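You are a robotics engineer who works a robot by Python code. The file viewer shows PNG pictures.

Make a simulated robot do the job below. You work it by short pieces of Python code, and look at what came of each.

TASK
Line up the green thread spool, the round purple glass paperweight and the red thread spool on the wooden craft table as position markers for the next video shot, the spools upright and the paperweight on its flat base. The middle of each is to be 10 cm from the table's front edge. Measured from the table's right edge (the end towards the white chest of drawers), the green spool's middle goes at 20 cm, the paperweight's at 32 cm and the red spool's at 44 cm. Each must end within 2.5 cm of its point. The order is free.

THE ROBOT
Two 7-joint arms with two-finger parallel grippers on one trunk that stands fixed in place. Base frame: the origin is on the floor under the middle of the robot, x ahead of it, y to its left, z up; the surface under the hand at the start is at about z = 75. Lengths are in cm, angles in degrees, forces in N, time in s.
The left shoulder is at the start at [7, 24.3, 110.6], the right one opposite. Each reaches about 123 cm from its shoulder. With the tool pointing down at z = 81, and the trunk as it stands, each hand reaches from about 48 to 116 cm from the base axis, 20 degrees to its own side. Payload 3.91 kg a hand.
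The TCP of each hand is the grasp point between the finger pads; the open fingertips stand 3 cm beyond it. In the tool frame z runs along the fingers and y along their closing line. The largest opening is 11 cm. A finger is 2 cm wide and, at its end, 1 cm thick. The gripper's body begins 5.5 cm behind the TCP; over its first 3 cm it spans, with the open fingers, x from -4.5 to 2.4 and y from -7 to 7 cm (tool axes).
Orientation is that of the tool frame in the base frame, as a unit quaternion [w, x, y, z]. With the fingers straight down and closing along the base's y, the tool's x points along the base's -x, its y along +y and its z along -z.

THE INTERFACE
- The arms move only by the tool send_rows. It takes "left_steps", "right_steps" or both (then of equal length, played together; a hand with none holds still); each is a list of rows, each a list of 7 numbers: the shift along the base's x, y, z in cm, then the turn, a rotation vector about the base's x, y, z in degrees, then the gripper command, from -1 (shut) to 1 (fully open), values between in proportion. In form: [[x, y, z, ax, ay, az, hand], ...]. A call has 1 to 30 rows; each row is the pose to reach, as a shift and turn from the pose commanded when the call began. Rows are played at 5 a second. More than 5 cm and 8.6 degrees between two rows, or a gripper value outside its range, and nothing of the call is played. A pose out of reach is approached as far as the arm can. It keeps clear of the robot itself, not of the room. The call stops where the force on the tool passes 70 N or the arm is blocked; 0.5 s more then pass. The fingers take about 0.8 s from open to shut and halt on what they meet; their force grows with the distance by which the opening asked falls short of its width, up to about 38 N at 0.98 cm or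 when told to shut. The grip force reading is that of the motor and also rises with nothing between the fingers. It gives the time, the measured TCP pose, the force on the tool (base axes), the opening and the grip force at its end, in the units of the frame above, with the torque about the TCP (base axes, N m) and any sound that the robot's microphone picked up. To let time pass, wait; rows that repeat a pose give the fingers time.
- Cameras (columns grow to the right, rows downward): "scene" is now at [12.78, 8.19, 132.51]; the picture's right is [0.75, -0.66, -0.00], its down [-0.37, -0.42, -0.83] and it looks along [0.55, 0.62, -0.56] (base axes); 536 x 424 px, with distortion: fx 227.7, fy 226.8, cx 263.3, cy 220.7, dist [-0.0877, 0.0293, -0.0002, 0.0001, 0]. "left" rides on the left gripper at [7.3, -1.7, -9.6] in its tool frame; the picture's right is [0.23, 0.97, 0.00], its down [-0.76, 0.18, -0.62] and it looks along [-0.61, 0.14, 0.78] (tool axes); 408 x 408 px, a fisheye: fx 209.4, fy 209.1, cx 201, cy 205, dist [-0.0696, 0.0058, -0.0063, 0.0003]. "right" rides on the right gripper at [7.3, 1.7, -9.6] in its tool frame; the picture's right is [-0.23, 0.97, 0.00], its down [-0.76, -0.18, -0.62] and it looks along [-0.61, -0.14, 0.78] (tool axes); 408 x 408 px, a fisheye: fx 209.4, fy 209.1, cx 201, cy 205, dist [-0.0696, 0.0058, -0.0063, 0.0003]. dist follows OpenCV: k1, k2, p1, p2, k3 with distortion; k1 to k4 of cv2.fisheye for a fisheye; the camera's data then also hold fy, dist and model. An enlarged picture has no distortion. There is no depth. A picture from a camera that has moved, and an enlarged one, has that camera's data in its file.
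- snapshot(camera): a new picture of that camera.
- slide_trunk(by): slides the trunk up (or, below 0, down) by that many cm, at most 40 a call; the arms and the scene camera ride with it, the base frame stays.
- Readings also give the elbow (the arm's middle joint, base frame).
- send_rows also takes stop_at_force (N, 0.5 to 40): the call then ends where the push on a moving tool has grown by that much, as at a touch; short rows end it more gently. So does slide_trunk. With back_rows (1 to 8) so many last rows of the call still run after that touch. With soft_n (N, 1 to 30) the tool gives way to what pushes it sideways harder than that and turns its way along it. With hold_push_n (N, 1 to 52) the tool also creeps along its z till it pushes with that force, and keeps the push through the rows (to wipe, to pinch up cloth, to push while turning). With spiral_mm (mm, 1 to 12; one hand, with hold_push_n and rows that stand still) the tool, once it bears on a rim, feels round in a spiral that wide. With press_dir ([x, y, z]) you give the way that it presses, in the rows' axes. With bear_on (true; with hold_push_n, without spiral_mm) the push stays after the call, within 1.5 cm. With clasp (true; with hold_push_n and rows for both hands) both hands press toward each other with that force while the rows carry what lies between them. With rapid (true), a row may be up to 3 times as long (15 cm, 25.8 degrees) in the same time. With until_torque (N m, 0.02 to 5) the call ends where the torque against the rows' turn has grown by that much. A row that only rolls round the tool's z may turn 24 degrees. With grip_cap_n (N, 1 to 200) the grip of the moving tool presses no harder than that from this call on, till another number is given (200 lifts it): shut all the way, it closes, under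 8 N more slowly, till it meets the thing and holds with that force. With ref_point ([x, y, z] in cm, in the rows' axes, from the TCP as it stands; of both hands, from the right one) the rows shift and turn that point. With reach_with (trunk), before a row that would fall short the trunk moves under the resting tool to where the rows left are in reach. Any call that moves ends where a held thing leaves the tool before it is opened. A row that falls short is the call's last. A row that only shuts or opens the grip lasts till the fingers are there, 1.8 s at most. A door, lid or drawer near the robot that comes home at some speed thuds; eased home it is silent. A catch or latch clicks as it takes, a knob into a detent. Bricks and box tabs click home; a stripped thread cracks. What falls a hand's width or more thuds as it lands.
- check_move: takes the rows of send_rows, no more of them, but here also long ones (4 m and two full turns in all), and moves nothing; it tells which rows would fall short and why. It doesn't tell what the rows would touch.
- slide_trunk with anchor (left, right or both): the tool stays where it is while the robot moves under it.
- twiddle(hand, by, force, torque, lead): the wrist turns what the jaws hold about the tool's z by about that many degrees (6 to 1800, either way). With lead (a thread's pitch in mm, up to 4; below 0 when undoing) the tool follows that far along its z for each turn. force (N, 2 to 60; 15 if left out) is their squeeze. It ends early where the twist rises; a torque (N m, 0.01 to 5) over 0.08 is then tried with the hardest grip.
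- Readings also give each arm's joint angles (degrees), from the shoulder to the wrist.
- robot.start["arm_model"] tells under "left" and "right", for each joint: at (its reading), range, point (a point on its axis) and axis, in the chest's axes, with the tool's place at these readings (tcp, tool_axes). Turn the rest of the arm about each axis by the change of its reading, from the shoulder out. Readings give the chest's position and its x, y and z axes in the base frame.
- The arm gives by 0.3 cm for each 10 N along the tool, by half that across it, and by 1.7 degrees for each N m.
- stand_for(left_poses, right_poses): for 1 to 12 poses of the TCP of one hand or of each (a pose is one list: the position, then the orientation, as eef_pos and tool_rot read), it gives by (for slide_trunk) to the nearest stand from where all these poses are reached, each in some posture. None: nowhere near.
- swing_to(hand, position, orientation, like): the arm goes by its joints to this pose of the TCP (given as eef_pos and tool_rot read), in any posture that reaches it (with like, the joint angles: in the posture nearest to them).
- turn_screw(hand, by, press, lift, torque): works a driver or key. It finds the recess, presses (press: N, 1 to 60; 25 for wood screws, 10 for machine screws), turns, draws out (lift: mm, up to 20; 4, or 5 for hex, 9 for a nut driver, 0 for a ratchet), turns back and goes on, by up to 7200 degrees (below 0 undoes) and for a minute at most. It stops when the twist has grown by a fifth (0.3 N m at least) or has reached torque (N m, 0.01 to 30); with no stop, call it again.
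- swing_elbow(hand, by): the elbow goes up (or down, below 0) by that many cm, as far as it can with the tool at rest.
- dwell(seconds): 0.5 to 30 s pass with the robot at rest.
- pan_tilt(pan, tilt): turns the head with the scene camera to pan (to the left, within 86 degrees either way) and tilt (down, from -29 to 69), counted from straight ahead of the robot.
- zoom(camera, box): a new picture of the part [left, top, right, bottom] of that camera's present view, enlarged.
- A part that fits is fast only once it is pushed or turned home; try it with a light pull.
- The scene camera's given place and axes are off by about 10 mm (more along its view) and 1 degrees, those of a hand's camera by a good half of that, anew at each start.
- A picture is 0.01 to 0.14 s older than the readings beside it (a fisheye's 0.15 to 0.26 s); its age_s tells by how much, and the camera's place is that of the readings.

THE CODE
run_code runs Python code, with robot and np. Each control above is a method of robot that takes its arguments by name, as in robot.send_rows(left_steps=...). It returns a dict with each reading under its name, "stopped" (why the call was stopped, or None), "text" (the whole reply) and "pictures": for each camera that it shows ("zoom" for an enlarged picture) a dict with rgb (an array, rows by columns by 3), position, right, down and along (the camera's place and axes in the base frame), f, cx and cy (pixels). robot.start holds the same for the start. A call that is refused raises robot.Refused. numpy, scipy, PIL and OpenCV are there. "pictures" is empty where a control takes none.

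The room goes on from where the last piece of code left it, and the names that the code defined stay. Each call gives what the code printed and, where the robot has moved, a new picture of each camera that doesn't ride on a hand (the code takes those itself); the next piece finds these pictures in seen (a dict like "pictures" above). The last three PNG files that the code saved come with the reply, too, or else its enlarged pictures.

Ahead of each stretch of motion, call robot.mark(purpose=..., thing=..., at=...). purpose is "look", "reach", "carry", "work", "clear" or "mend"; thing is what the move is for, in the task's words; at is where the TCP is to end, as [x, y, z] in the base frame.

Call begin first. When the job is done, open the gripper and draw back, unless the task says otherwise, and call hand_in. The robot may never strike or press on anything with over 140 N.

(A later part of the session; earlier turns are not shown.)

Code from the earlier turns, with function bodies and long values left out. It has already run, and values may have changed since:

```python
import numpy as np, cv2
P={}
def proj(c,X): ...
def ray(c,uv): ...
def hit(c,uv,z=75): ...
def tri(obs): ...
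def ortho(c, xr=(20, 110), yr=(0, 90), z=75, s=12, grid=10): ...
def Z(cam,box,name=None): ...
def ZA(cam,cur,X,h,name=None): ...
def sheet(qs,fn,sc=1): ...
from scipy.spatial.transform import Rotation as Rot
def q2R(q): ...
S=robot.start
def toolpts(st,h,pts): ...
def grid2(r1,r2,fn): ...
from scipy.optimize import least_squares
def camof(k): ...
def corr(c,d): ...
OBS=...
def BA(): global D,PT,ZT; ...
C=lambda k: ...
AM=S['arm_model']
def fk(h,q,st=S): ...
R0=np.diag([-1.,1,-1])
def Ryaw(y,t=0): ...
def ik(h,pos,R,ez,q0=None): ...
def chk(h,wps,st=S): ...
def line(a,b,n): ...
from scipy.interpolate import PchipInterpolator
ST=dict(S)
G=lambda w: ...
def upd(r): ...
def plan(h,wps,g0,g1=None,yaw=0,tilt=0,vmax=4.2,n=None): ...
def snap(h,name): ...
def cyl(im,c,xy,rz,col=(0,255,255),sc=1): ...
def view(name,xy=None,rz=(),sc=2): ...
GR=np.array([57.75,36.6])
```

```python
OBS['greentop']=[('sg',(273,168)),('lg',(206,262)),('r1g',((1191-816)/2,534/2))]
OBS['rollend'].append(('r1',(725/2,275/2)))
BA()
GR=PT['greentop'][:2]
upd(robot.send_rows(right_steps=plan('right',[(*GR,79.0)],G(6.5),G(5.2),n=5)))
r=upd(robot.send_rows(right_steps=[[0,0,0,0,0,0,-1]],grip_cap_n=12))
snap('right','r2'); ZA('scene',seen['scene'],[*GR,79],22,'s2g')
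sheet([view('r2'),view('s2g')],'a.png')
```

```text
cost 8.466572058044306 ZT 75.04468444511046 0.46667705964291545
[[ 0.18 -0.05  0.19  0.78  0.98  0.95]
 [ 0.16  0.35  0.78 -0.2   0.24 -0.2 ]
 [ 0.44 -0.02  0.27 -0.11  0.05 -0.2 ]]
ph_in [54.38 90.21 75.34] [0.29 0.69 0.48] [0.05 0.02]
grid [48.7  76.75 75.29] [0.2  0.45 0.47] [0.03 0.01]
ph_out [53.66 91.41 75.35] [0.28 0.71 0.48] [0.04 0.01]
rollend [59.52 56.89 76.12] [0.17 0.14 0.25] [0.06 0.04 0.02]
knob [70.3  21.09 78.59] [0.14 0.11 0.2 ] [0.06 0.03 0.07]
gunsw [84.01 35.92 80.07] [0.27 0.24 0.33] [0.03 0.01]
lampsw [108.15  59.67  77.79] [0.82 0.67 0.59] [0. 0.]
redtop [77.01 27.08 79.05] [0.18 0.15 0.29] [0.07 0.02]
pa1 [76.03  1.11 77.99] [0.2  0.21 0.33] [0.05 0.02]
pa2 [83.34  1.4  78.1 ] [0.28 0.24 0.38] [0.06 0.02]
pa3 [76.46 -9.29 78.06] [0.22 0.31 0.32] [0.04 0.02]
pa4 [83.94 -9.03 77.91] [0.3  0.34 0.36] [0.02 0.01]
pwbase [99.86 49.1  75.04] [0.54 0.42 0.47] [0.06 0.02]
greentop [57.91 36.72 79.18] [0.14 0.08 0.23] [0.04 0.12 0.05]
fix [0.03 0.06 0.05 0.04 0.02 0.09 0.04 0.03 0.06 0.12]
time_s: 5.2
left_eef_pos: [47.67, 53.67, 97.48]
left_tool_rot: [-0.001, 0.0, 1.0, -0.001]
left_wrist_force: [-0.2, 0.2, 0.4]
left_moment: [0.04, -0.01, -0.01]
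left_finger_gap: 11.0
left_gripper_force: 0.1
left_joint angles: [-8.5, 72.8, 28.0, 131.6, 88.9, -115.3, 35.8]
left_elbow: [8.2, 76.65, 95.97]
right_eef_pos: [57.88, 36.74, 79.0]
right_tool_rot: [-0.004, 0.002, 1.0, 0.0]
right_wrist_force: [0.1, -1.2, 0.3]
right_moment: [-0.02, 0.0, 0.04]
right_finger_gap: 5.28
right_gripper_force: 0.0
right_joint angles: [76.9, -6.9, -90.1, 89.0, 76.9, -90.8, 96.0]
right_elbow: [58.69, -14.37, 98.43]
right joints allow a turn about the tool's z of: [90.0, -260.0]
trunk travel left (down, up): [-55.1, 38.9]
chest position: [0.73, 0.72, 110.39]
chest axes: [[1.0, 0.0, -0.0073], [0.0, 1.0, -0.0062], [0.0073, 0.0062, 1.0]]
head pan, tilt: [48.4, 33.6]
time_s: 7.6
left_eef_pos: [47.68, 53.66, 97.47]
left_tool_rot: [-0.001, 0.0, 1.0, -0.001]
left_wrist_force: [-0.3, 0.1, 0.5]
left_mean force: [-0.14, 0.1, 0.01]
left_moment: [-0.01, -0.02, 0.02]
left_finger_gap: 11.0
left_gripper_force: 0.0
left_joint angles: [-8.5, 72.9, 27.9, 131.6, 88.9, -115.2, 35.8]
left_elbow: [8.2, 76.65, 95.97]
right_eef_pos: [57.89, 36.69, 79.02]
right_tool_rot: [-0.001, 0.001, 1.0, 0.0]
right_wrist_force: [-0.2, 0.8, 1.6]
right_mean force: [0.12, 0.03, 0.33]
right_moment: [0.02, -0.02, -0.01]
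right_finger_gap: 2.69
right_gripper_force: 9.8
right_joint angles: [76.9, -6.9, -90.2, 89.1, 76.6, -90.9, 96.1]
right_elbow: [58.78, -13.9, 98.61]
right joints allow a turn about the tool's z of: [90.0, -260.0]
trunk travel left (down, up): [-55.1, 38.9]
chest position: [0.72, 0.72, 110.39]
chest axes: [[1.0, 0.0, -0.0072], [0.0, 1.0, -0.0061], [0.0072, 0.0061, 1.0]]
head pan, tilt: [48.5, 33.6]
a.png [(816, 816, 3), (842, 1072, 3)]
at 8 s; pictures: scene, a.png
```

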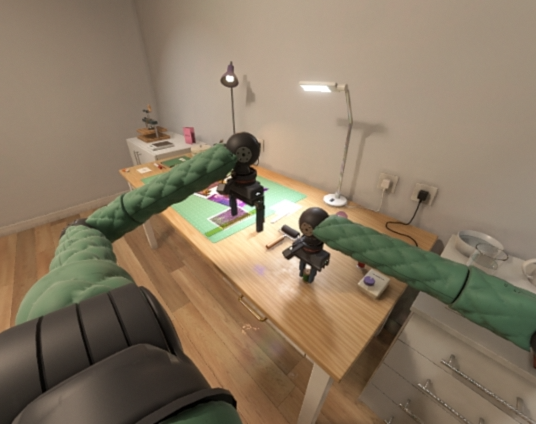

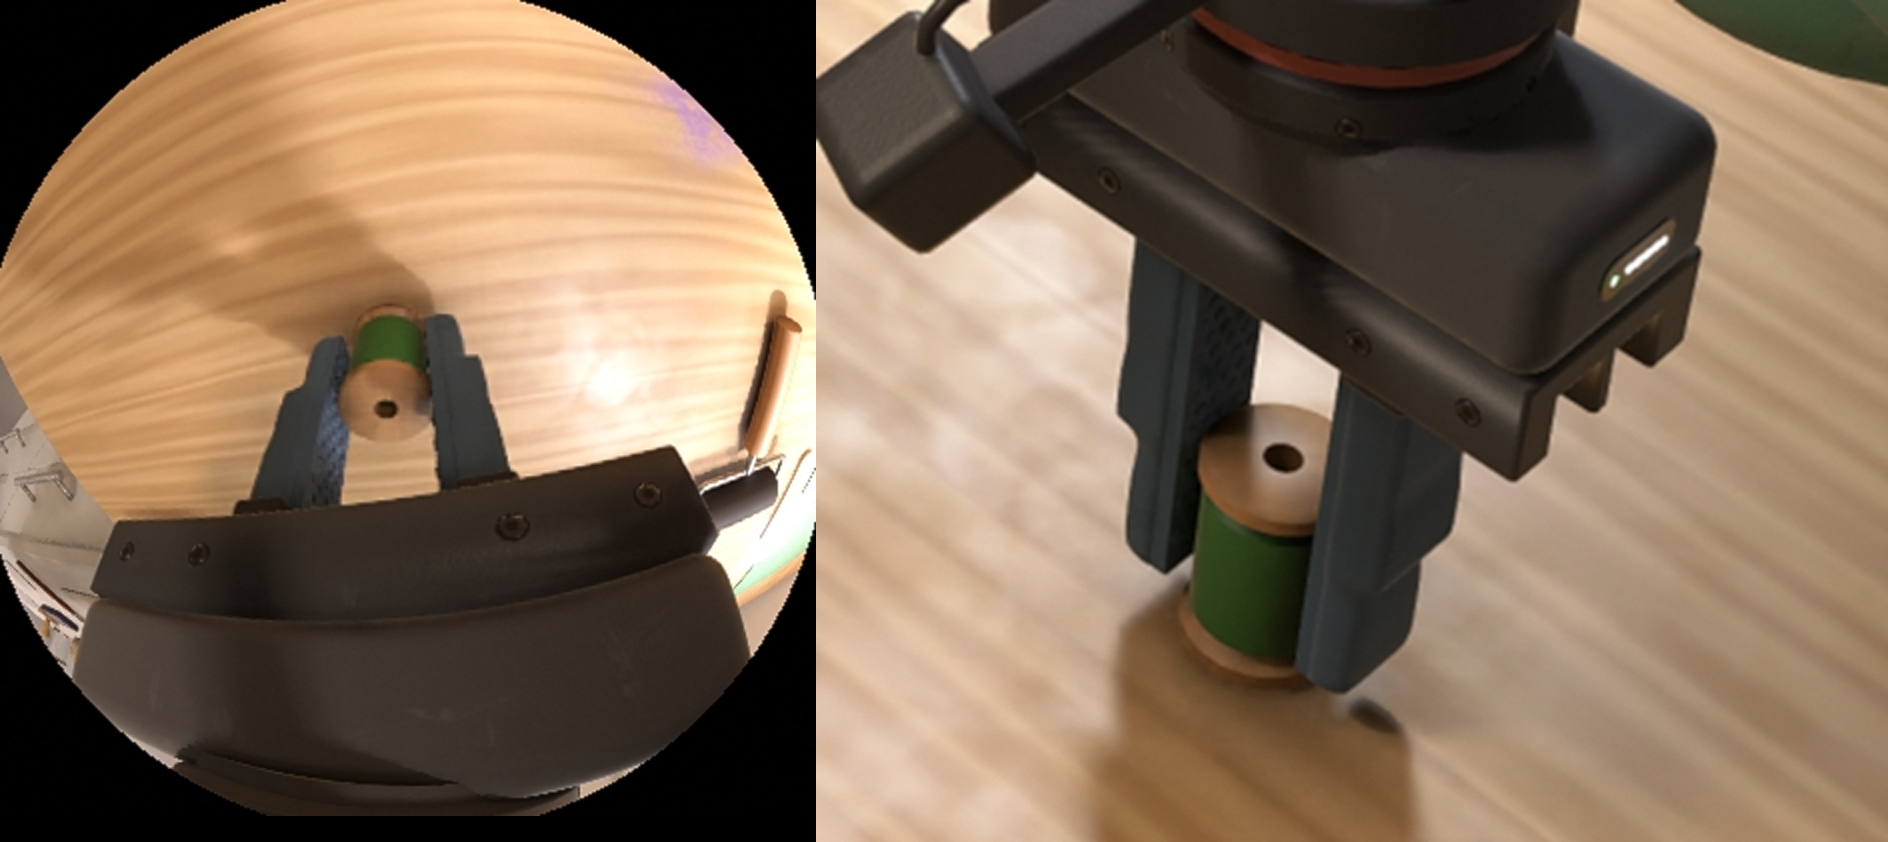

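```python
print('corner',hit(C('s_corner'),(261,243),ZT),hit(C('l_corner'),(20,151),ZT))
print('front',hit(C('l_corner'),(407,272),ZT),hit(C('l_matc'),(0,27),ZT),hit(C('l_matc'),(407,150),ZT))
print('right',hit(C('l_corner'),(174,407),ZT),hit(C('right0'),(475/3,5/3),ZT),hit(C('right0'),(580/3,365/3),ZT),hit(C('r1'),(75/2,358/2),ZT))
XF,YR=40.2,12.3
TG=np.array([XF+10,YR+20]);TP=np.array([XF+10,YR+32]);TR=np.array([XF+10,YR+44])
robot.mark(purpose="carry",thing="green thread spool",at=[*map(float,TG),79.0])
a=GR+(TG-GR)*.15;b=GR+(TG-GR)*.9
upd(robot.send_rows(right_steps=plan('right',[(*a,81.5),(*b,81.5),(*TG,79.5)],-1,n=8)))
snap('right','r3'); ZA('scene',seen['scene'],[*TG,79],22,'s3g')
sheet([view('r3'),view('s3g')],'a.png')
```

```text
corner [39.95 12.39 75.04] [40.28 12.93 75.04]
front [40.33 43.4  75.04] [40.4  63.37 75.04] [40.29 83.88 75.04]
right [61.47 12.53 75.04] [55.01 12.21 75.04] [78.57 12.2  75.04] [55.9  12.41 75.04]
time_s: 9.5
left_eef_pos: [47.7, 53.67, 97.47]
left_tool_rot: [-0.001, 0.0, 1.0, -0.001]
left_wrist_force: [0.3, -0.1, 0.1]
left_moment: [-0.02, 0.02, 0.01]
left_finger_gap: 11.0
left_gripper_force: 0.0
left_joint angles: [-8.5, 72.8, 27.9, 131.6, 88.8, -115.2, 35.7]
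left_elbow: [8.2, 76.65, 95.97]
right_eef_pos: [50.36, 32.24, 79.29]
right_tool_rot: [-0.001, 0.001, 1.0, 0.0]
right_wrist_force: [0.1, -0.2, -0.1]
right_moment: [0.0, 0.02, 0.02]
right_finger_gap: 2.69
right_gripper_force: 9.8
right_joint angles: [75.9, -3.2, -90.9, 102.0, 75.8, -92.6, 105.2]
right_elbow: [59.16, -17.57, 97.41]
right joints allow a turn about the tool's z of: [70.0, -270.0]
trunk travel left (down, up): [-55.1, 38.9]
chest position: [0.74, 0.6, 110.41]
chest axes: [[1.0, 0.0, -0.0072], [0.0, 1.0, -0.0059], [0.0072, 0.0059, 1.0]]
head pan, tilt: [48.4, 33.6]
a.png [(816, 816, 3), (842, 1072, 3)]
at 10 s; pictures: scene, a.png
```

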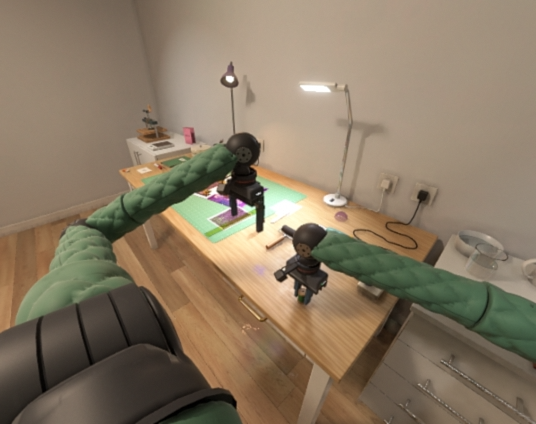

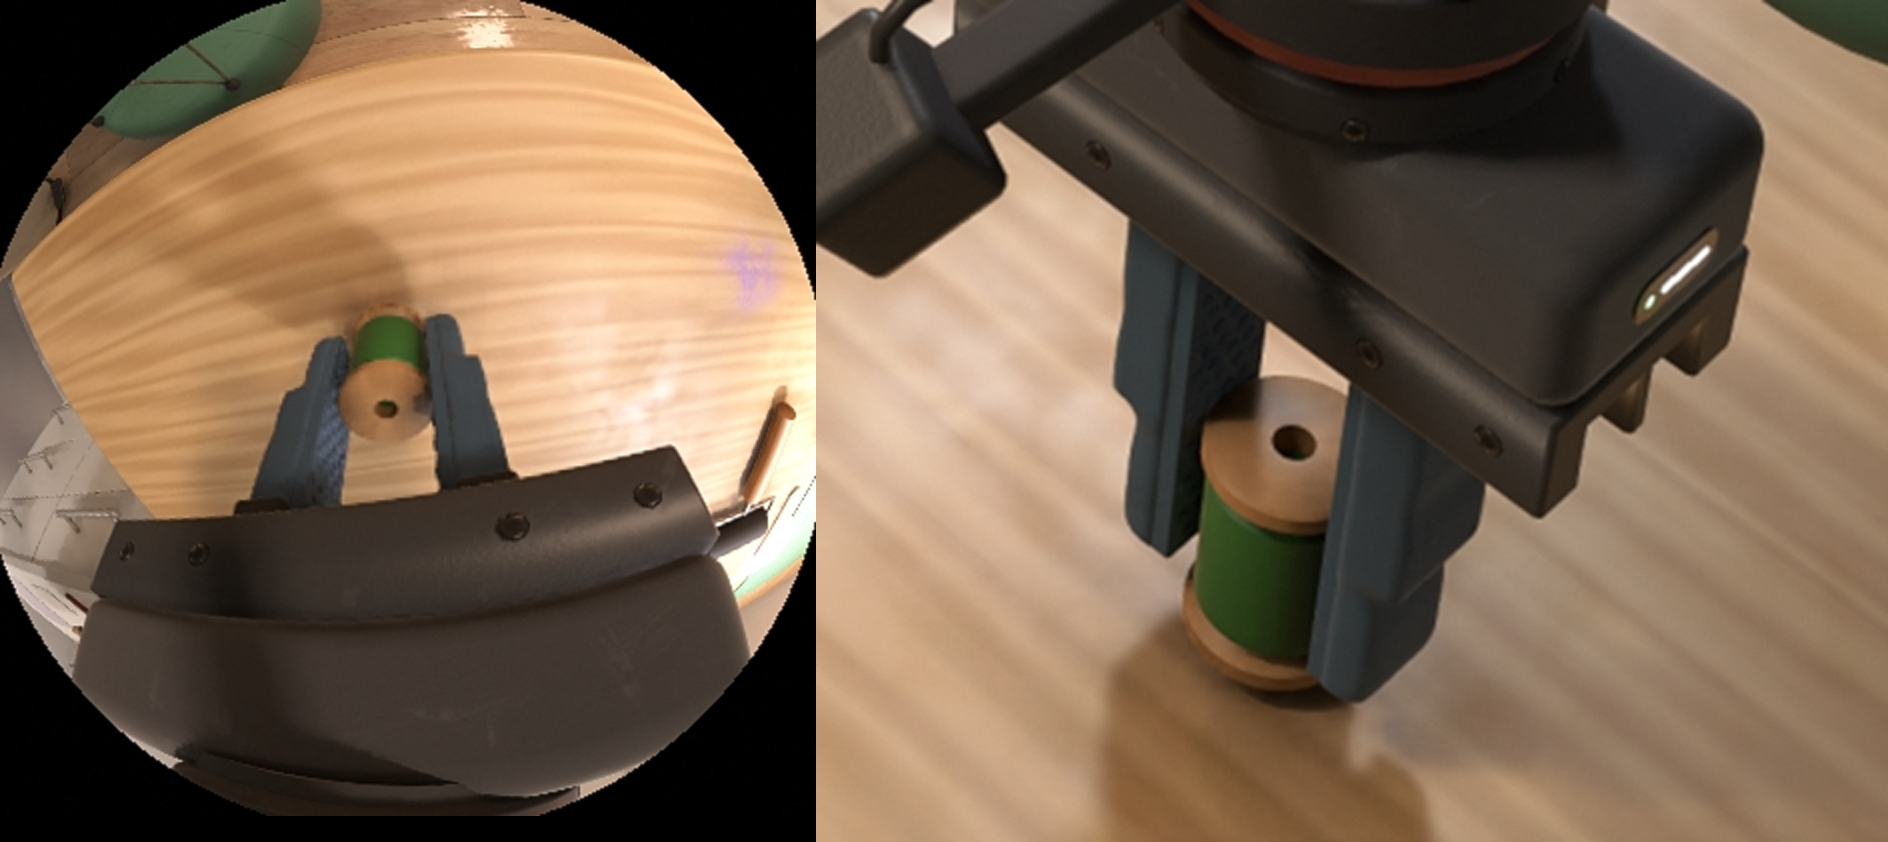

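```python
for uv in [(12,275),(200,122),(400,60),(620,55),(70,408),(145,515)]: print(uv,hit(C('r3'),(uv[0]/2,uv[1]/2),ZT))
r=upd(robot.send_rows(right_steps=[[0,0,-0.12*i,0,0,0,-1] for i in range(1,7)],stop_at_force=2.5))
```

```text
(12, 275) [40.36 13.8  75.04]
(200, 122) [40.15 27.97 75.04]
(400, 60) [40.4  34.88 75.04]
(620, 55) [40.2  42.76 75.04]
(70, 408) [49.44 13.16 75.04]
(145, 515) [58.93 12.55 75.04]
time_s: 11.1
left_eef_pos: [47.69, 53.67, 97.47]
left_tool_rot: [-0.001, 0.0, 1.0, -0.001]
left_wrist_force: [0.2, -0.1, 0.5]
left_moment: [0.02, 0.01, 0.01]
left_finger_gap: 11.0
left_gripper_force: 0.1
left_joint angles: [-8.5, 72.8, 27.9, 131.5, 88.8, -115.2, 35.7]
left_elbow: [8.2, 76.65, 95.97]
right_eef_pos: [50.41, 32.17, 78.94]
right_tool_rot: [-0.001, 0.001, 1.0, 0.0]
right_wrist_force: [-0.2, 0.1, -0.3]
right_moment: [-0.01, 0.02, -0.05]
right_finger_gap: 2.69
right_gripper_force: 10.6
right_joint angles: [75.6, -3.2, -91.1, 101.9, 75.5, -92.4, 105.1]
right_elbow: [59.02, -17.52, 97.26]
right joints allow a turn about the tool's z of: [80.0, -270.0]
trunk travel left (down, up): [-55.1, 38.9]
chest position: [0.73, 0.6, 110.41]
chest axes: [[1.0, 0.0, -0.0071], [0.0, 1.0, -0.0059], [0.0071, 0.0059, 1.0]]
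head pan, tilt: [48.4, 33.6]
stopped in row 6 (right hand): the force on the tool changed by as much as was asked; the commanded pose now lies on the row's line, as far along as the tool got
at 11 s; pictures: scene
```

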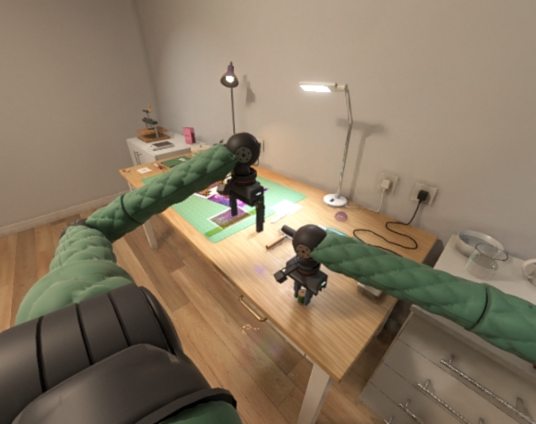

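```python
robot.mark(purpose="clear",thing="green thread spool",at=[52,7,93])
r=upd(robot.send_rows(right_steps=[[0,0,0,0,0,0,G(5.5)]]))
assert r['right_finger_gap']>4.5
upd(robot.send_rows(right_steps=plan('right',[(50.4,32.15,84),(50.8,27,90.5),(52,7,93)],G(5.5),1)))
snap('right','r4'); P['s4']=robot.snapshot(camera='scene')['pictures']['scene']; ZA('scene',P['s4'],[*TG,77],22,'s4g')
sheet([view('r4'),view('s4g',TG,[(1.38,75.3),(1.38,78.8),(0.3,79.15)])],'a.png')
RD=PT['redtop'][:2];PW=PT['pwbase'][:2]
for yaw in (0,-20,-40):
  print('L red',yaw,chk('left',line((47.7,53.7,97.5,0),(*RD,86,yaw),6)+[(*RD,79,yaw),(*RD,86,yaw)]+line((*RD,86,yaw),(*TR,84,0),6)+[(*TR,79,0),(*TR,87,0)]+line((*TR,87,0),(*PW,87,0),10)+[(*PW,78.3,0)]))
```

```text
time_s: 11.9
left_eef_pos: [47.68, 53.67, 97.47]
left_tool_rot: [-0.001, 0.0, 1.0, -0.001]
left_wrist_force: [0.3, -0.7, -0.5]
left_mean force: [-0.12, 0.03, 0.14]
left_moment: [-0.01, 0.0, -0.01]
left_finger_gap: 11.0
left_gripper_force: 0.1
left_joint angles: [-8.5, 72.8, 27.9, 131.6, 88.8, -115.2, 35.7]
left_elbow: [8.2, 76.65, 95.97]
right_eef_pos: [50.44, 32.17, 78.89]
right_tool_rot: [-0.001, 0.001, 1.0, -0.001]
right_wrist_force: [-0.8, -0.6, 0.4]
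right_mean force: [0.13, 0.1, 0.17]
right_moment: [0.03, 0.0, -0.01]
right_finger_gap: 5.5
right_gripper_force: 0.1
right_joint angles: [75.6, -3.3, -91.2, 101.8, 75.5, -92.4, 105.0]
right_elbow: [59.02, -17.52, 97.26]
right joints allow a turn about the tool's z of: [80.0, -270.0]
trunk travel left (down, up): [-55.1, 38.9]
chest position: [0.72, 0.6, 110.41]
chest axes: [[1.0, 0.0, -0.0071], [0.0, 1.0, -0.0059], [0.0071, 0.0059, 1.0]]
head pan, tilt: [48.5, 33.6]
time_s: 14.9
left_eef_pos: [47.69, 53.66, 97.48]
left_tool_rot: [-0.001, 0.0, 1.0, -0.001]
left_wrist_force: [-0.5, 0.0, -0.1]
left_moment: [-0.02, 0.02, 0.03]
left_finger_gap: 11.0
left_gripper_force: 0.0
left_joint angles: [-8.5, 72.6, 28.2, 131.3, 88.8, -115.4, 35.4]
left_elbow: [8.04, 76.24, 95.69]
right_eef_pos: [51.9, 6.95, 92.94]
right_tool_rot: [0.002, 0.0, 1.0, 0.002]
right_wrist_force: [-0.1, -0.7, -0.5]
right_moment: [-0.01, 0.03, 0.02]
right_finger_gap: 10.91
right_gripper_force: 0.2
right_joint angles: [83.3, 23.7, -81.0, 126.2, 88.0, -98.4, 101.8]
right_elbow: [57.78, -42.6, 104.83]
right joints allow a turn about the tool's z of: [70.0, -270.0]
trunk travel left (down, up): [-55.1, 38.9]
chest position: [0.77, 0.41, 110.33]
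chest axes: [[1.0, 0.0, -0.007], [0.0, 1.0, -0.0037], [0.007, 0.0037, 1.0]]
head pan, tilt: [48.5, 33.6]
a.png [(816, 816, 3), (842, 1072, 3)]
L red 0 left hand would fall short: row 26, 27 (row 26: joint 1, 2 at its end (1 is at the shoulder); short by 3.2 cm and 0.0 degrees; another posture of the arm reaches the last pose; with reach_with the robot looks for a place from which the rows are in reach)
L red -20 left hand would fall short: row 26, 27 (row 26: joint 1, 2 at its end (1 is at the shoulder); short by 3.2 cm and 0.0 degrees; another posture of the arm reaches the last pose; with reach_with the robot looks for a place from which the rows are in reach)
L red -40 left hand would fall short: row 26, 27 (row 26: joint 1, 2 at its end (1 is at the shoulder); short by 3.2 cm and 0.0 degrees; another posture of the arm reaches the last pose; with reach_with the robot looks for a place from which the rows are in reach)
at 15 s; pictures: scene, a.png
```

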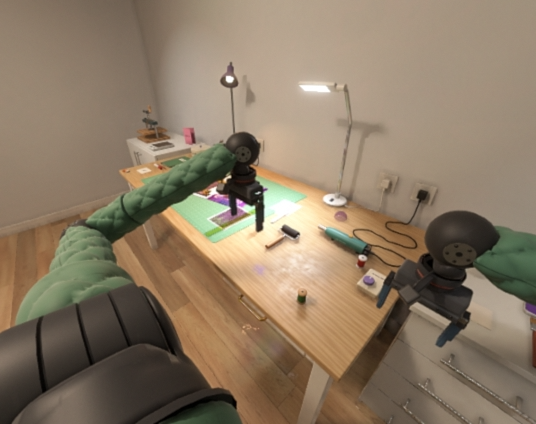

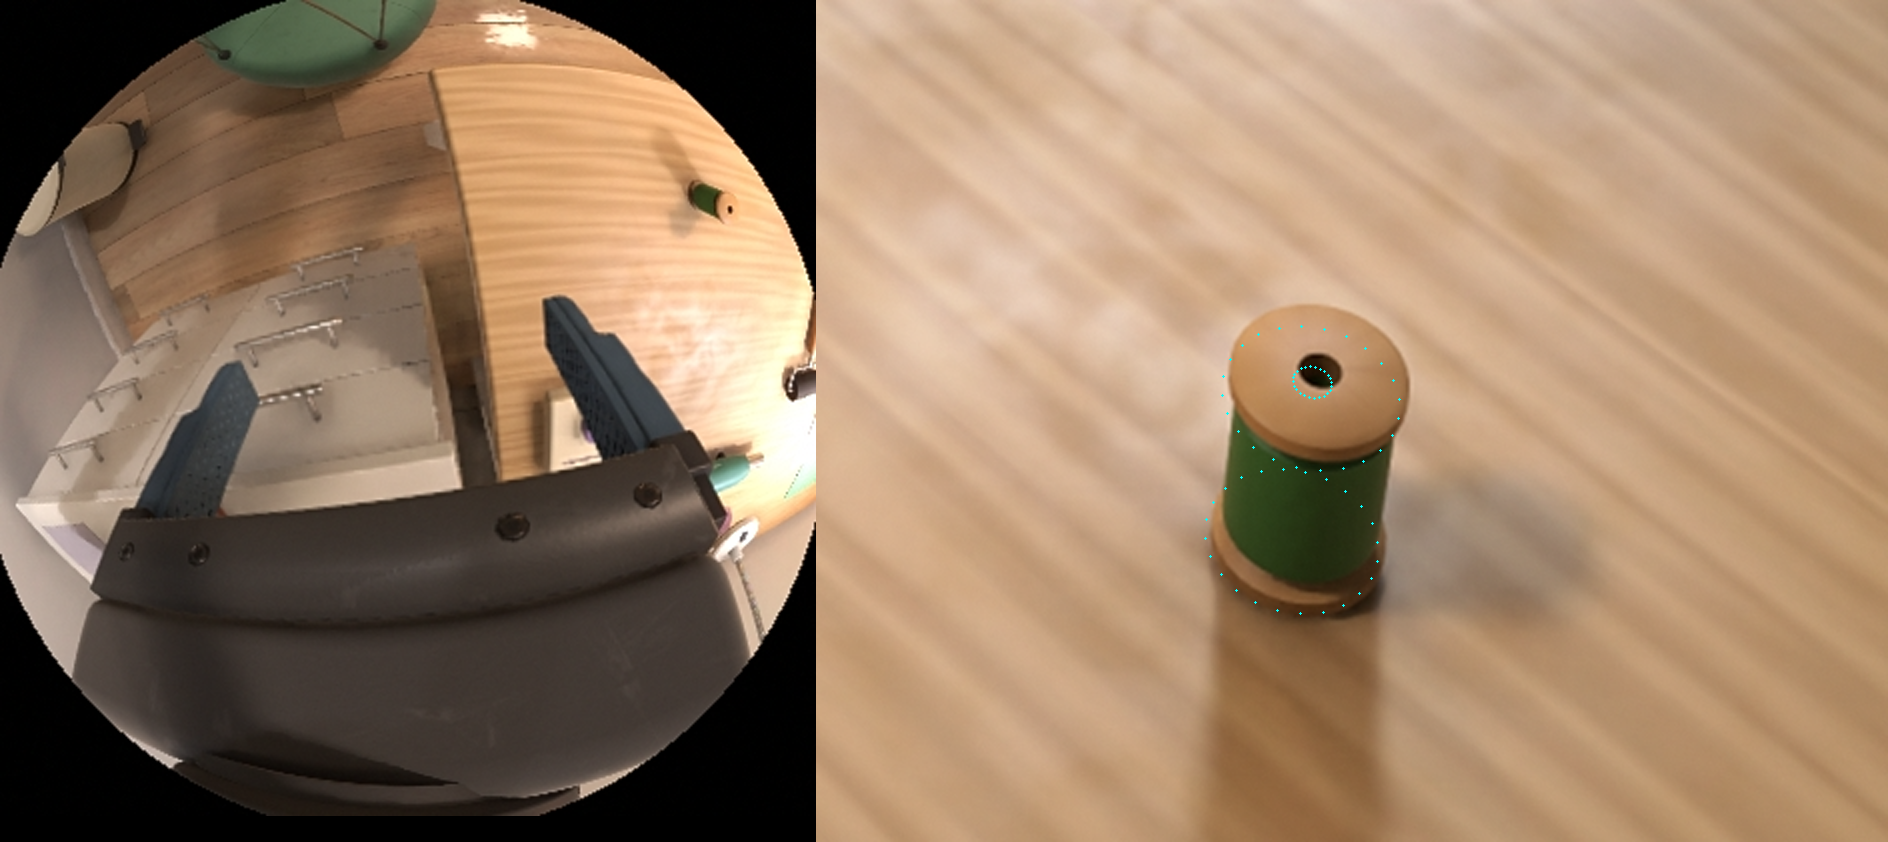

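```python
print('corner r4',hit(C('r4'),(434/2,71/2),ZT),hit(C('r4'),(480/2,290/2),ZT))
q0=np.array(ST['left_joint angles'])
for ez in (100,104):
    q1,err,el=ik('left',np.array([*PW,86])+[-.7,-.5,.7],R0,ez,[70,35,-50,55,60,-100,10]); print(q1,err,el)
    for t in np.linspace(0,1,11):
        p_,R_,pts=fk('left',q0+(q1-q0)*t,ST); print(round(t,1),p_,'z axis',R_[:,2],'wrist',pts[5],'elbow',pts[3])
```

```text
corner r4 [40.69 12.05 75.04] [57.05 11.92 75.04]
[ 73.74  38.94 -60.63  55.87  68.78 -98.09  12.17] 9.181053091822562e-14 [ 49.94  55.68 100.  ]
0.0 [46.94 53.2  98.22] z axis [ 0.01  0.   -1.  ] wrist [ 46.8   53.14 117.21] elbow [ 8.01 76.3  95.66]
0.1 [51.73 55.45 95.57] z axis [ 0.01 -0.09 -1.  ] wrist [ 51.53  57.21 114.48] elbow [10.33 75.17 92.44]
0.2 [56.8  56.85 92.52] z axis [ 0.01 -0.17 -0.98] wrist [ 56.58  60.13 111.22] elbow [13.51 73.8  89.7 ]
0.3 [62.16 57.25 89.34] z axis [ 0.01 -0.24 -0.97] wrist [ 62.01  61.72 107.8 ] elbow [17.42 72.19 87.63]
0.4 [67.73 56.68 86.36] z axis [-0.   -0.28 -0.96] wrist [ 67.75  61.94 104.61] elbow [21.9  70.36 86.37]
0.5 [73.4  55.31 83.86] z axis [-0.01 -0.29 -0.96] wrist [ 73.66  60.91 102.01] elbow [26.79 68.31 86.07]
0.6 [79.03 53.43 82.09] z axis [-0.03 -0.29 -0.96] wrist [ 79.53  58.89 100.28] elbow [31.86 66.07 86.79]
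0.7 [84.49 51.42 81.28] z axis [-0.04 -0.25 -0.97] wrist [85.16 56.25 99.63] elbow [36.91 63.65 88.57]
0.8 [89.69 49.7  81.61] z axis [-0.04 -0.19 -0.98] wrist [ 90.37  53.39 100.23] elbow [41.71 61.09 91.39]
0.9 [94.55 48.65 83.31] z axis [-0.02 -0.11 -0.99] wrist [ 95.02  50.71 102.18] elbow [46.05 58.41 95.2 ]
1.0 [98.99 48.58 86.64] z axis [ 0.  0. -1.] wrist [ 98.98  48.56 105.64] elbow [49.76 55.64 99.9 ]
[ 79.93  40.89 -74.8   55.87  78.91 -92.77  13.72] 4.0177020211227194e-12 [ 49.83  56.9  104.  ]
0.0 [46.94 53.2  98.22] z axis [ 0.01  0.   -1.  ] wrist [ 46.8   53.14 117.21] elbow [ 8.01 76.3  95.66]
0.1 [51.81 54.76 95.16] z axis [-0.   -0.11 -0.99] wrist [ 51.86  56.8  114.04] elbow [10.56 75.2  92.57]
0.2 [57.   55.38 91.78] z axis [-0.01 -0.2  -0.98] wrist [ 57.26  59.19 110.39] elbow [13.96 73.87 90.02]
0.3 [62.47 55.   88.39] z axis [-0.03 -0.27 -0.96] wrist [ 62.98  60.15 106.66] elbow [18.07 72.32 88.21]
0.4 [68.1  53.74 85.28] z axis [-0.04 -0.32 -0.95] wrist [ 68.92  59.74 103.28] elbow [22.73 70.55 87.3 ]
0.5 [73.74 51.86 82.72] z axis [-0.06 -0.33 -0.94] wrist [ 74.88  58.21 100.58] elbow [27.72 68.59 87.41]
0.6 [79.27 49.79 80.94] z axis [-0.07 -0.32 -0.94] wrist [80.66 55.93 98.86] elbow [32.82 66.47 88.61]
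0.7 [84.61 47.98 80.16] z axis [-0.08 -0.28 -0.96] wrist [86.09 53.37 98.31] elbow [37.78 64.2  90.91]
0.8 [89.71 46.94 80.62] z axis [-0.07 -0.22 -0.97] wrist [91.02 51.02 99.12] elbow [42.38 61.82 94.29]
0.9 [94.53 47.05 82.65] z axis [-0.04 -0.12 -0.99] wrist [ 95.36  49.32 101.49] elbow [46.4  59.36 98.66]
1.0 [98.99 48.58 86.64] z axis [ 0.  0. -1.] wrist [ 98.98  48.56 105.64] elbow [ 49.64  56.85 103.9 ]
at 15 s; pictures: none, as the robot has not moved
```

```python
p0=(47.7,53.7,97.5)
def chkrows(h,rows): return robot.check_move(**{h+'_steps':rows})['text']
tests={
'straight':[(*PW,86)],
'down first':[(55,51,87),(*PW,86)],
'right':[(58,42,88),(*PW,86)],
'right2':[(52,38,88),(*PW,86)],
}
for k,w in tests.items():
    rows=plan('left',w,1); print(k,len(rows),chkrows('left',rows))
for k,rv in {'tilt fwd':(0,-20,0),'tilt r':(-15,0,0),'tilt l':(15,0,0),'tilt back':(0,15,0),'yaw-':(0,0,-30),'yaw+':(0,0,30)}.items():
    rows=np.array(plan('left',tests['down first'],1)); n=len(rows)
    w=np.interp(np.arange(1,n+1),[0,4,10,n],[0,1,1,0]); rows[:,3:6]+=w[:,None]*np.array(rv)
    print(k,chkrows('left',rows.tolist()))
for tgt,ez in [((62,52,93),97),((70,51,92),98),((76,51,91),98)]:
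    q1,err,el=ik('left',np.array(tgt)+[-.7,-.5,.7],R0,ez,[50,55,-40,100,70,-105,20]); print(tgt,q1,err,el)
    print(np.array([fk('left',q0+(q1-q0)*t,ST)[0] for t in np.linspace(0,1,7)]))
```

```text
straight 20 left hand would fall short: row 18, 19, 20 (row 18: joint 1, 2 at its end (1 is at the shoulder); short by 1.9 cm and 0.0 degrees; another posture of the arm reaches the last pose; with reach_with the robot looks for a place from which the rows are in reach)
down first 21 every row is in reach
right 23 left hand would fall short: row 20, 21, 22, 23 (row 20: joint 1, 2 at its end (1 is at the shoulder); short by 1.1 cm and 0.0 degrees; another posture of the arm reaches the last pose; with reach_with the robot looks for a place from which the rows are in reach)
right2 25 left hand would fall short: row 22, 23, 24, 25 (row 22: joint 1, 2 at its end (1 is at the shoulder); short by 1.2 cm and 0.0 degrees; another posture of the arm reaches the last pose; with reach_with the robot looks for a place from which the rows are in reach)
tilt fwd every row is in reach
tilt r every row is in reach
tilt l left hand would fall short: row 18, 19, 20, 21 (row 18: joint 1, 2 at its end (1 is at the shoulder); short by 0.6 cm and 0.0 degrees; another posture of the arm reaches the last pose; with reach_with the robot looks for a place from which the rows are in reach)
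tilt back left hand would fall short: row 18, 19, 20, 21 (row 18: joint 1, 2 at its end (1 is at the shoulder); short by 2.2 cm and 1.0 degrees; another posture of the arm reaches the last pose; with reach_with the robot looks for a place from which the rows are in reach)
yaw- every row is in reach
yaw+ every row is in reach
(62, 52, 93) [  32.88   71.46  -20.61  117.05   81.85 -108.93   34.15] 2.0847238464416526e-12 [20.02 75.07 97.  ]
[[46.94 53.2  98.22]
 [49.35 52.95 97.27]
 [51.77 52.63 96.38]
 [54.18 52.27 95.56]
 [56.55 51.93 94.82]
 [58.87 51.65 94.17]
 [61.12 51.47 93.61]]
(70, 51, 92) [  50.35   67.11  -39.36  107.52   79.8  -106.68   32.36] 5.294754724184088e-13 [26.8  73.11 98.  ]
[[46.94 53.2  98.22]
 [50.57 53.08 96.74]
 [54.32 52.65 95.39]
 [58.12 52.03 94.25]
 [61.89 51.34 93.37]
 [65.58 50.75 92.81]
 [69.13 50.47 92.62]]
(76, 51, 91) [  57.26   62.59  -46.38   99.23   77.51 -105.65   29.31] 3.1271428600549667e-13 [31.43 70.98 98.  ]
[[46.94 53.2  98.22]
 [51.4  53.54 96.27]
 [56.11 53.29 94.45]
 [60.96 52.6  92.93]
 [65.82 51.68 91.86]
 [70.58 50.85 91.38]
 [75.13 50.47 91.62]]
at 15 s; pictures: scene
```

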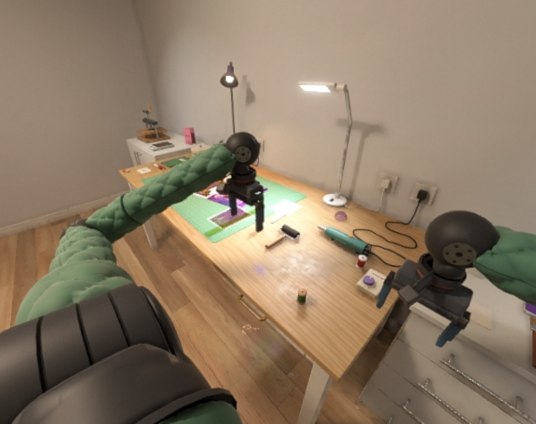

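```python
for tgt,ez in [((85,50,91),98),((88,50,92),98),((92,49.5,93),98),((96,49.2,93),98)]:
    q1,err,el=ik('left',np.array(tgt)+[-.7,-.5,.7],R0,ez,[60,45,-40,80,70,-105,20]); print(tgt,q1,err,el)
    print(np.array([np.concatenate([(f:=fk('left',q0+(q1-q0)*t,ST))[0],f[1][:,2],f[2][3]]) for t in np.linspace(0,1,7)]))
```

```text
(85, 50, 91) [  64.48   54.02  -51.21   85.86   73.47 -105.94   24.48] 1.9727432330844628e-11 [38.88 66.27 98.  ]
[[46.94 53.2  98.22  0.01  0.   -1.    8.01 76.3  95.66]
 [52.57 54.52 95.62  0.01 -0.08 -1.   11.65 75.16 92.72]
 [58.7  54.66 93.07  0.   -0.13 -0.99 16.36 73.78 90.78]
 [65.17 53.74 91.02 -0.   -0.16 -0.99 21.84 72.16 90.17]
 [71.73 52.14 89.89 -0.01 -0.14 -0.99 27.69 70.34 91.11]
 [78.12 50.48 89.99 -0.01 -0.09 -1.   33.46 68.35 93.69]
 [84.13 49.47 91.63  0.    0.   -1.   38.7  66.23 97.9 ]]
(88, 50, 92) [  66.15   50.62  -50.33   80.69   71.15 -107.3    21.95] 2.967457770406859e-14 [41.45 64.2  98.  ]
[[46.94 53.2  98.22  0.01  0.   -1.    8.01 76.3  95.66]
 [52.95 55.09 95.52  0.01 -0.09 -1.   11.77 74.99 92.24]
 [59.55 55.55 92.81  0.01 -0.15 -0.99 16.83 73.35 89.95]
 [66.58 54.66 90.68  0.   -0.17 -0.98 22.81 71.41 89.17]
 [73.74 52.86 89.67 -0.01 -0.16 -0.99 29.24 69.2  90.19]
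 [80.69 50.85 90.2  -0.01 -0.1  -0.99 35.58 66.77 93.12]
 [87.13 49.47 92.63  0.    0.   -1.   41.27 64.16 97.9 ]]
(92, 49.5, 93) [  68.07   45.61  -48.62   73.49   67.14 -108.77   18.49] 4.551690929570902e-13 [44.95 60.9  98.  ]
[[46.94 53.2  98.22  0.01  0.   -1.    8.01 76.3  95.66]
 [53.49 55.9  95.34  0.02 -0.1  -1.   11.92 74.72 91.55]
 [60.74 56.8  92.31  0.02 -0.17 -0.99 17.46 72.69 88.73]
 [68.55 55.9  89.97  0.01 -0.2  -0.98 24.17 70.24 87.72]
 [76.52 53.69 89.05 -0.01 -0.18 -0.98 31.42 67.42 88.86]
 [84.19 51.04 90.12 -0.01 -0.12 -0.99 38.52 64.27 92.28]
 [91.12 48.97 93.64  0.    0.   -1.   44.77 60.86 97.9 ]]
(96, 49.2, 93) [  69.55   40.4   -46.41   65.35   62.06 -109.11   14.16] 3.6739565947367894e-14 [48.21 57.21 98.  ]
[[46.94 53.2  98.22  0.01  0.   -1.    8.01 76.3  95.66]
 [54.12 56.85 95.09  0.03 -0.11 -0.99 12.05 74.43 90.83]
 [62.07 58.31 91.58  0.03 -0.18 -0.98 18.07 71.97 87.47]
 [70.68 57.43 88.79  0.02 -0.22 -0.98 25.49 68.95 86.22]
 [79.47 54.78 87.74  0.   -0.2  -0.98 33.53 65.43 87.5 ]
 [87.81 51.45 89.18 -0.01 -0.13 -0.99 41.33 61.47 91.45]
 [95.12 48.67 93.64  0.    0.   -1.   48.03 57.17 97.9 ]]
at 15 s; pictures: none, as the robot has not moved
```

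```python
robot.mark(purpose="reach",thing="round purple glass paperweight",at=[float(PW[0]),float(PW[1]),78.3])
upd(robot.swing_to(hand='left',position=[88,50,92],orientation=[0,0,1,0],like=[66.15,50.62,-50.33,80.69,71.15,-107.3,21.95]))
snap('left','l5'); ZA('left',P['l5'],[*PW,76.5],30,'l5p')
sheet([view('l5'),view('l5p',PW,[(2.85,ZT)])],'a.png')
```

```text
time_s: 21.1
left_eef_pos: [88.05, 49.99, 92.01]
left_tool_rot: [0.001, 0.001, 1.0, -0.001]
left_wrist_force: [0.4, 0.2, -0.3]
left_moment: [0.03, 0.03, 0.02]
left_finger_gap: 11.0
left_gripper_force: 0.0
left_joint angles: [65.2, 50.5, -48.4, 81.2, 70.1, -107.8, 21.6]
left_elbow: [41.28, 64.32, 97.51]
right_eef_pos: [51.94, 6.94, 93.09]
right_tool_rot: [0.002, 0.0, 1.0, 0.002]
right_wrist_force: [-0.3, 0.0, -1.0]
right_moment: [-0.05, 0.03, 0.0]
right_finger_gap: 10.91
right_gripper_force: 0.0
right_joint angles: [83.3, 23.5, -81.0, 126.6, 87.9, -98.4, 102.4]
right_elbow: [57.75, -42.66, 105.27]
trunk travel left (down, up): [-55.1, 38.9]
chest position: [1.16, 0.28, 110.5]
chest axes: [[0.9999, 0.0, -0.01], [0.0, 1.0, -0.003], [0.01, 0.003, 0.9999]]
head pan, tilt: [48.4, 33.6]
a.png [(816, 816, 3), (816, 816, 3)]
at 21 s; pictures: scene, a.png
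```

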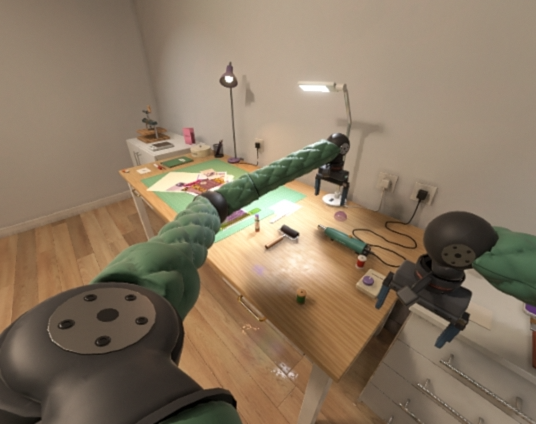

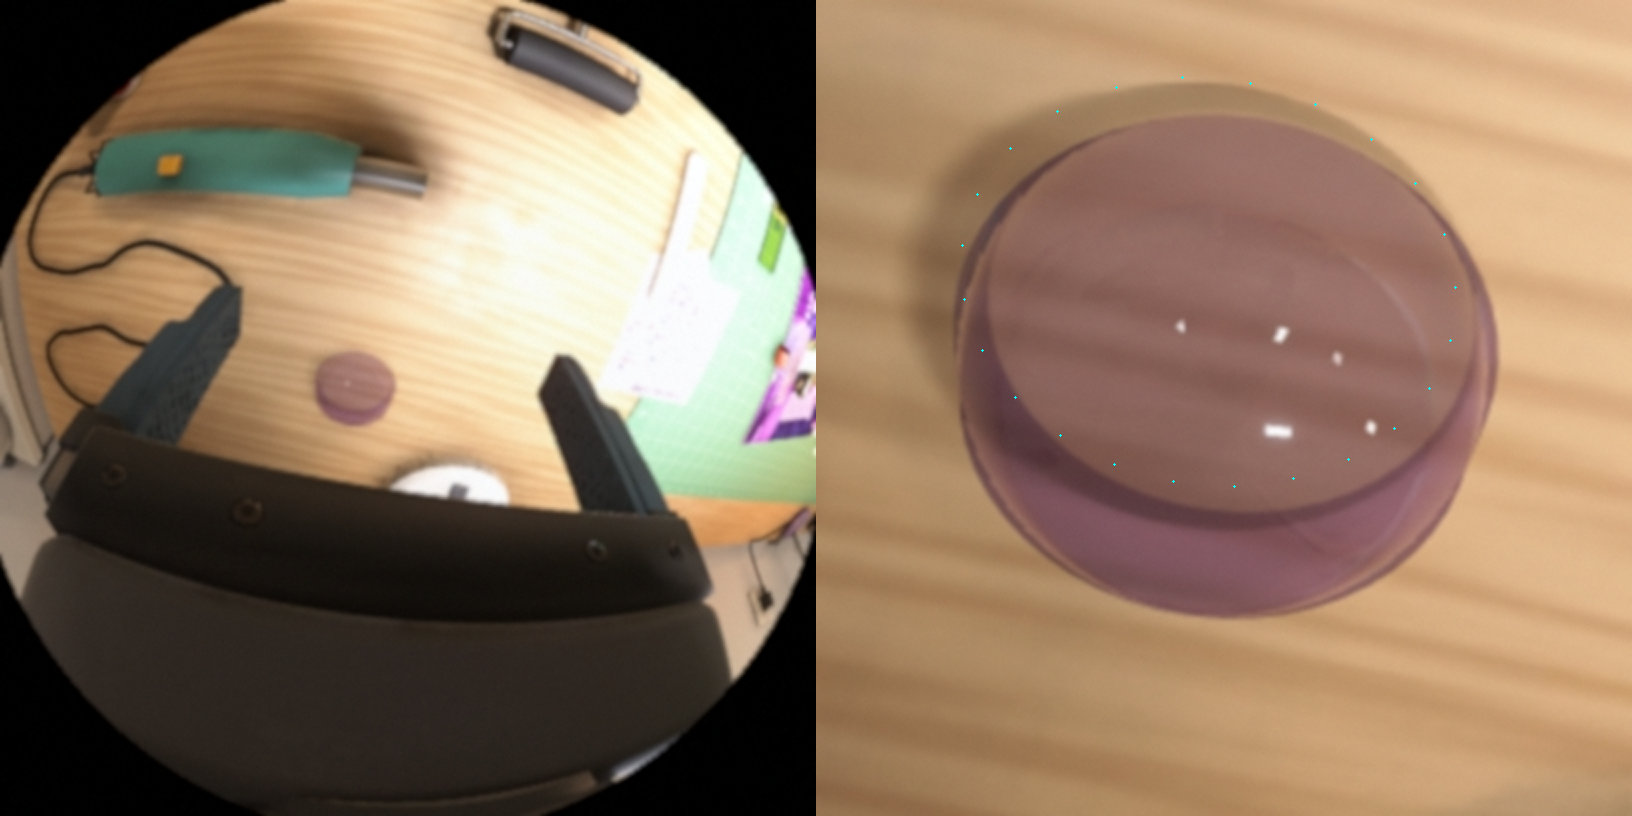

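```python
ZA('left',P['l5'],PT['gunsw'],20,'l5g');ZA('left',P['l5'],PT['lampsw'],20,'l5l')
sheet([view('l5g'),view('l5l')],'a.png')
# circle fit of base outline
pts=[(1225,114),(1100,143),(1020,203),(988,290),(1020,398),(1110,478),(1240,513),(1370,483),(1450,410),(1477,325),(1440,220),(1350,145)]
def circ(c,pts,z):
    X=np.array([hit(c,uv,z)[:2] for uv in pts]); A=np.c_[2*X,np.ones(len(X))]; s=np.linalg.lstsq(A,(X**2).sum(1),rcond=None)[0]
    return s[:2],np.sqrt(s[2]+s[0]**2+s[1]**2)
cc,rr=circ(C('l5p'),[((u-816)/2,v/2) for u,v in pts],ZT);print(cc,rr,proj(C('l5p'),[*cc,ZT]))
OBS['pwbase'].append(('l5p',tuple(proj(C('l5p'),[*cc,ZT]))))
sheet([Z('scene',[130,130,270,240])],'b.png',2)
```

```text
a.png [(816, 816, 3), (816, 816, 3)]
[100.24  49.44] 2.824865736778966 [208.6  162.13]
b.png [(421, 536, 3)]
at 21 s; pictures: a.png, b.png
```

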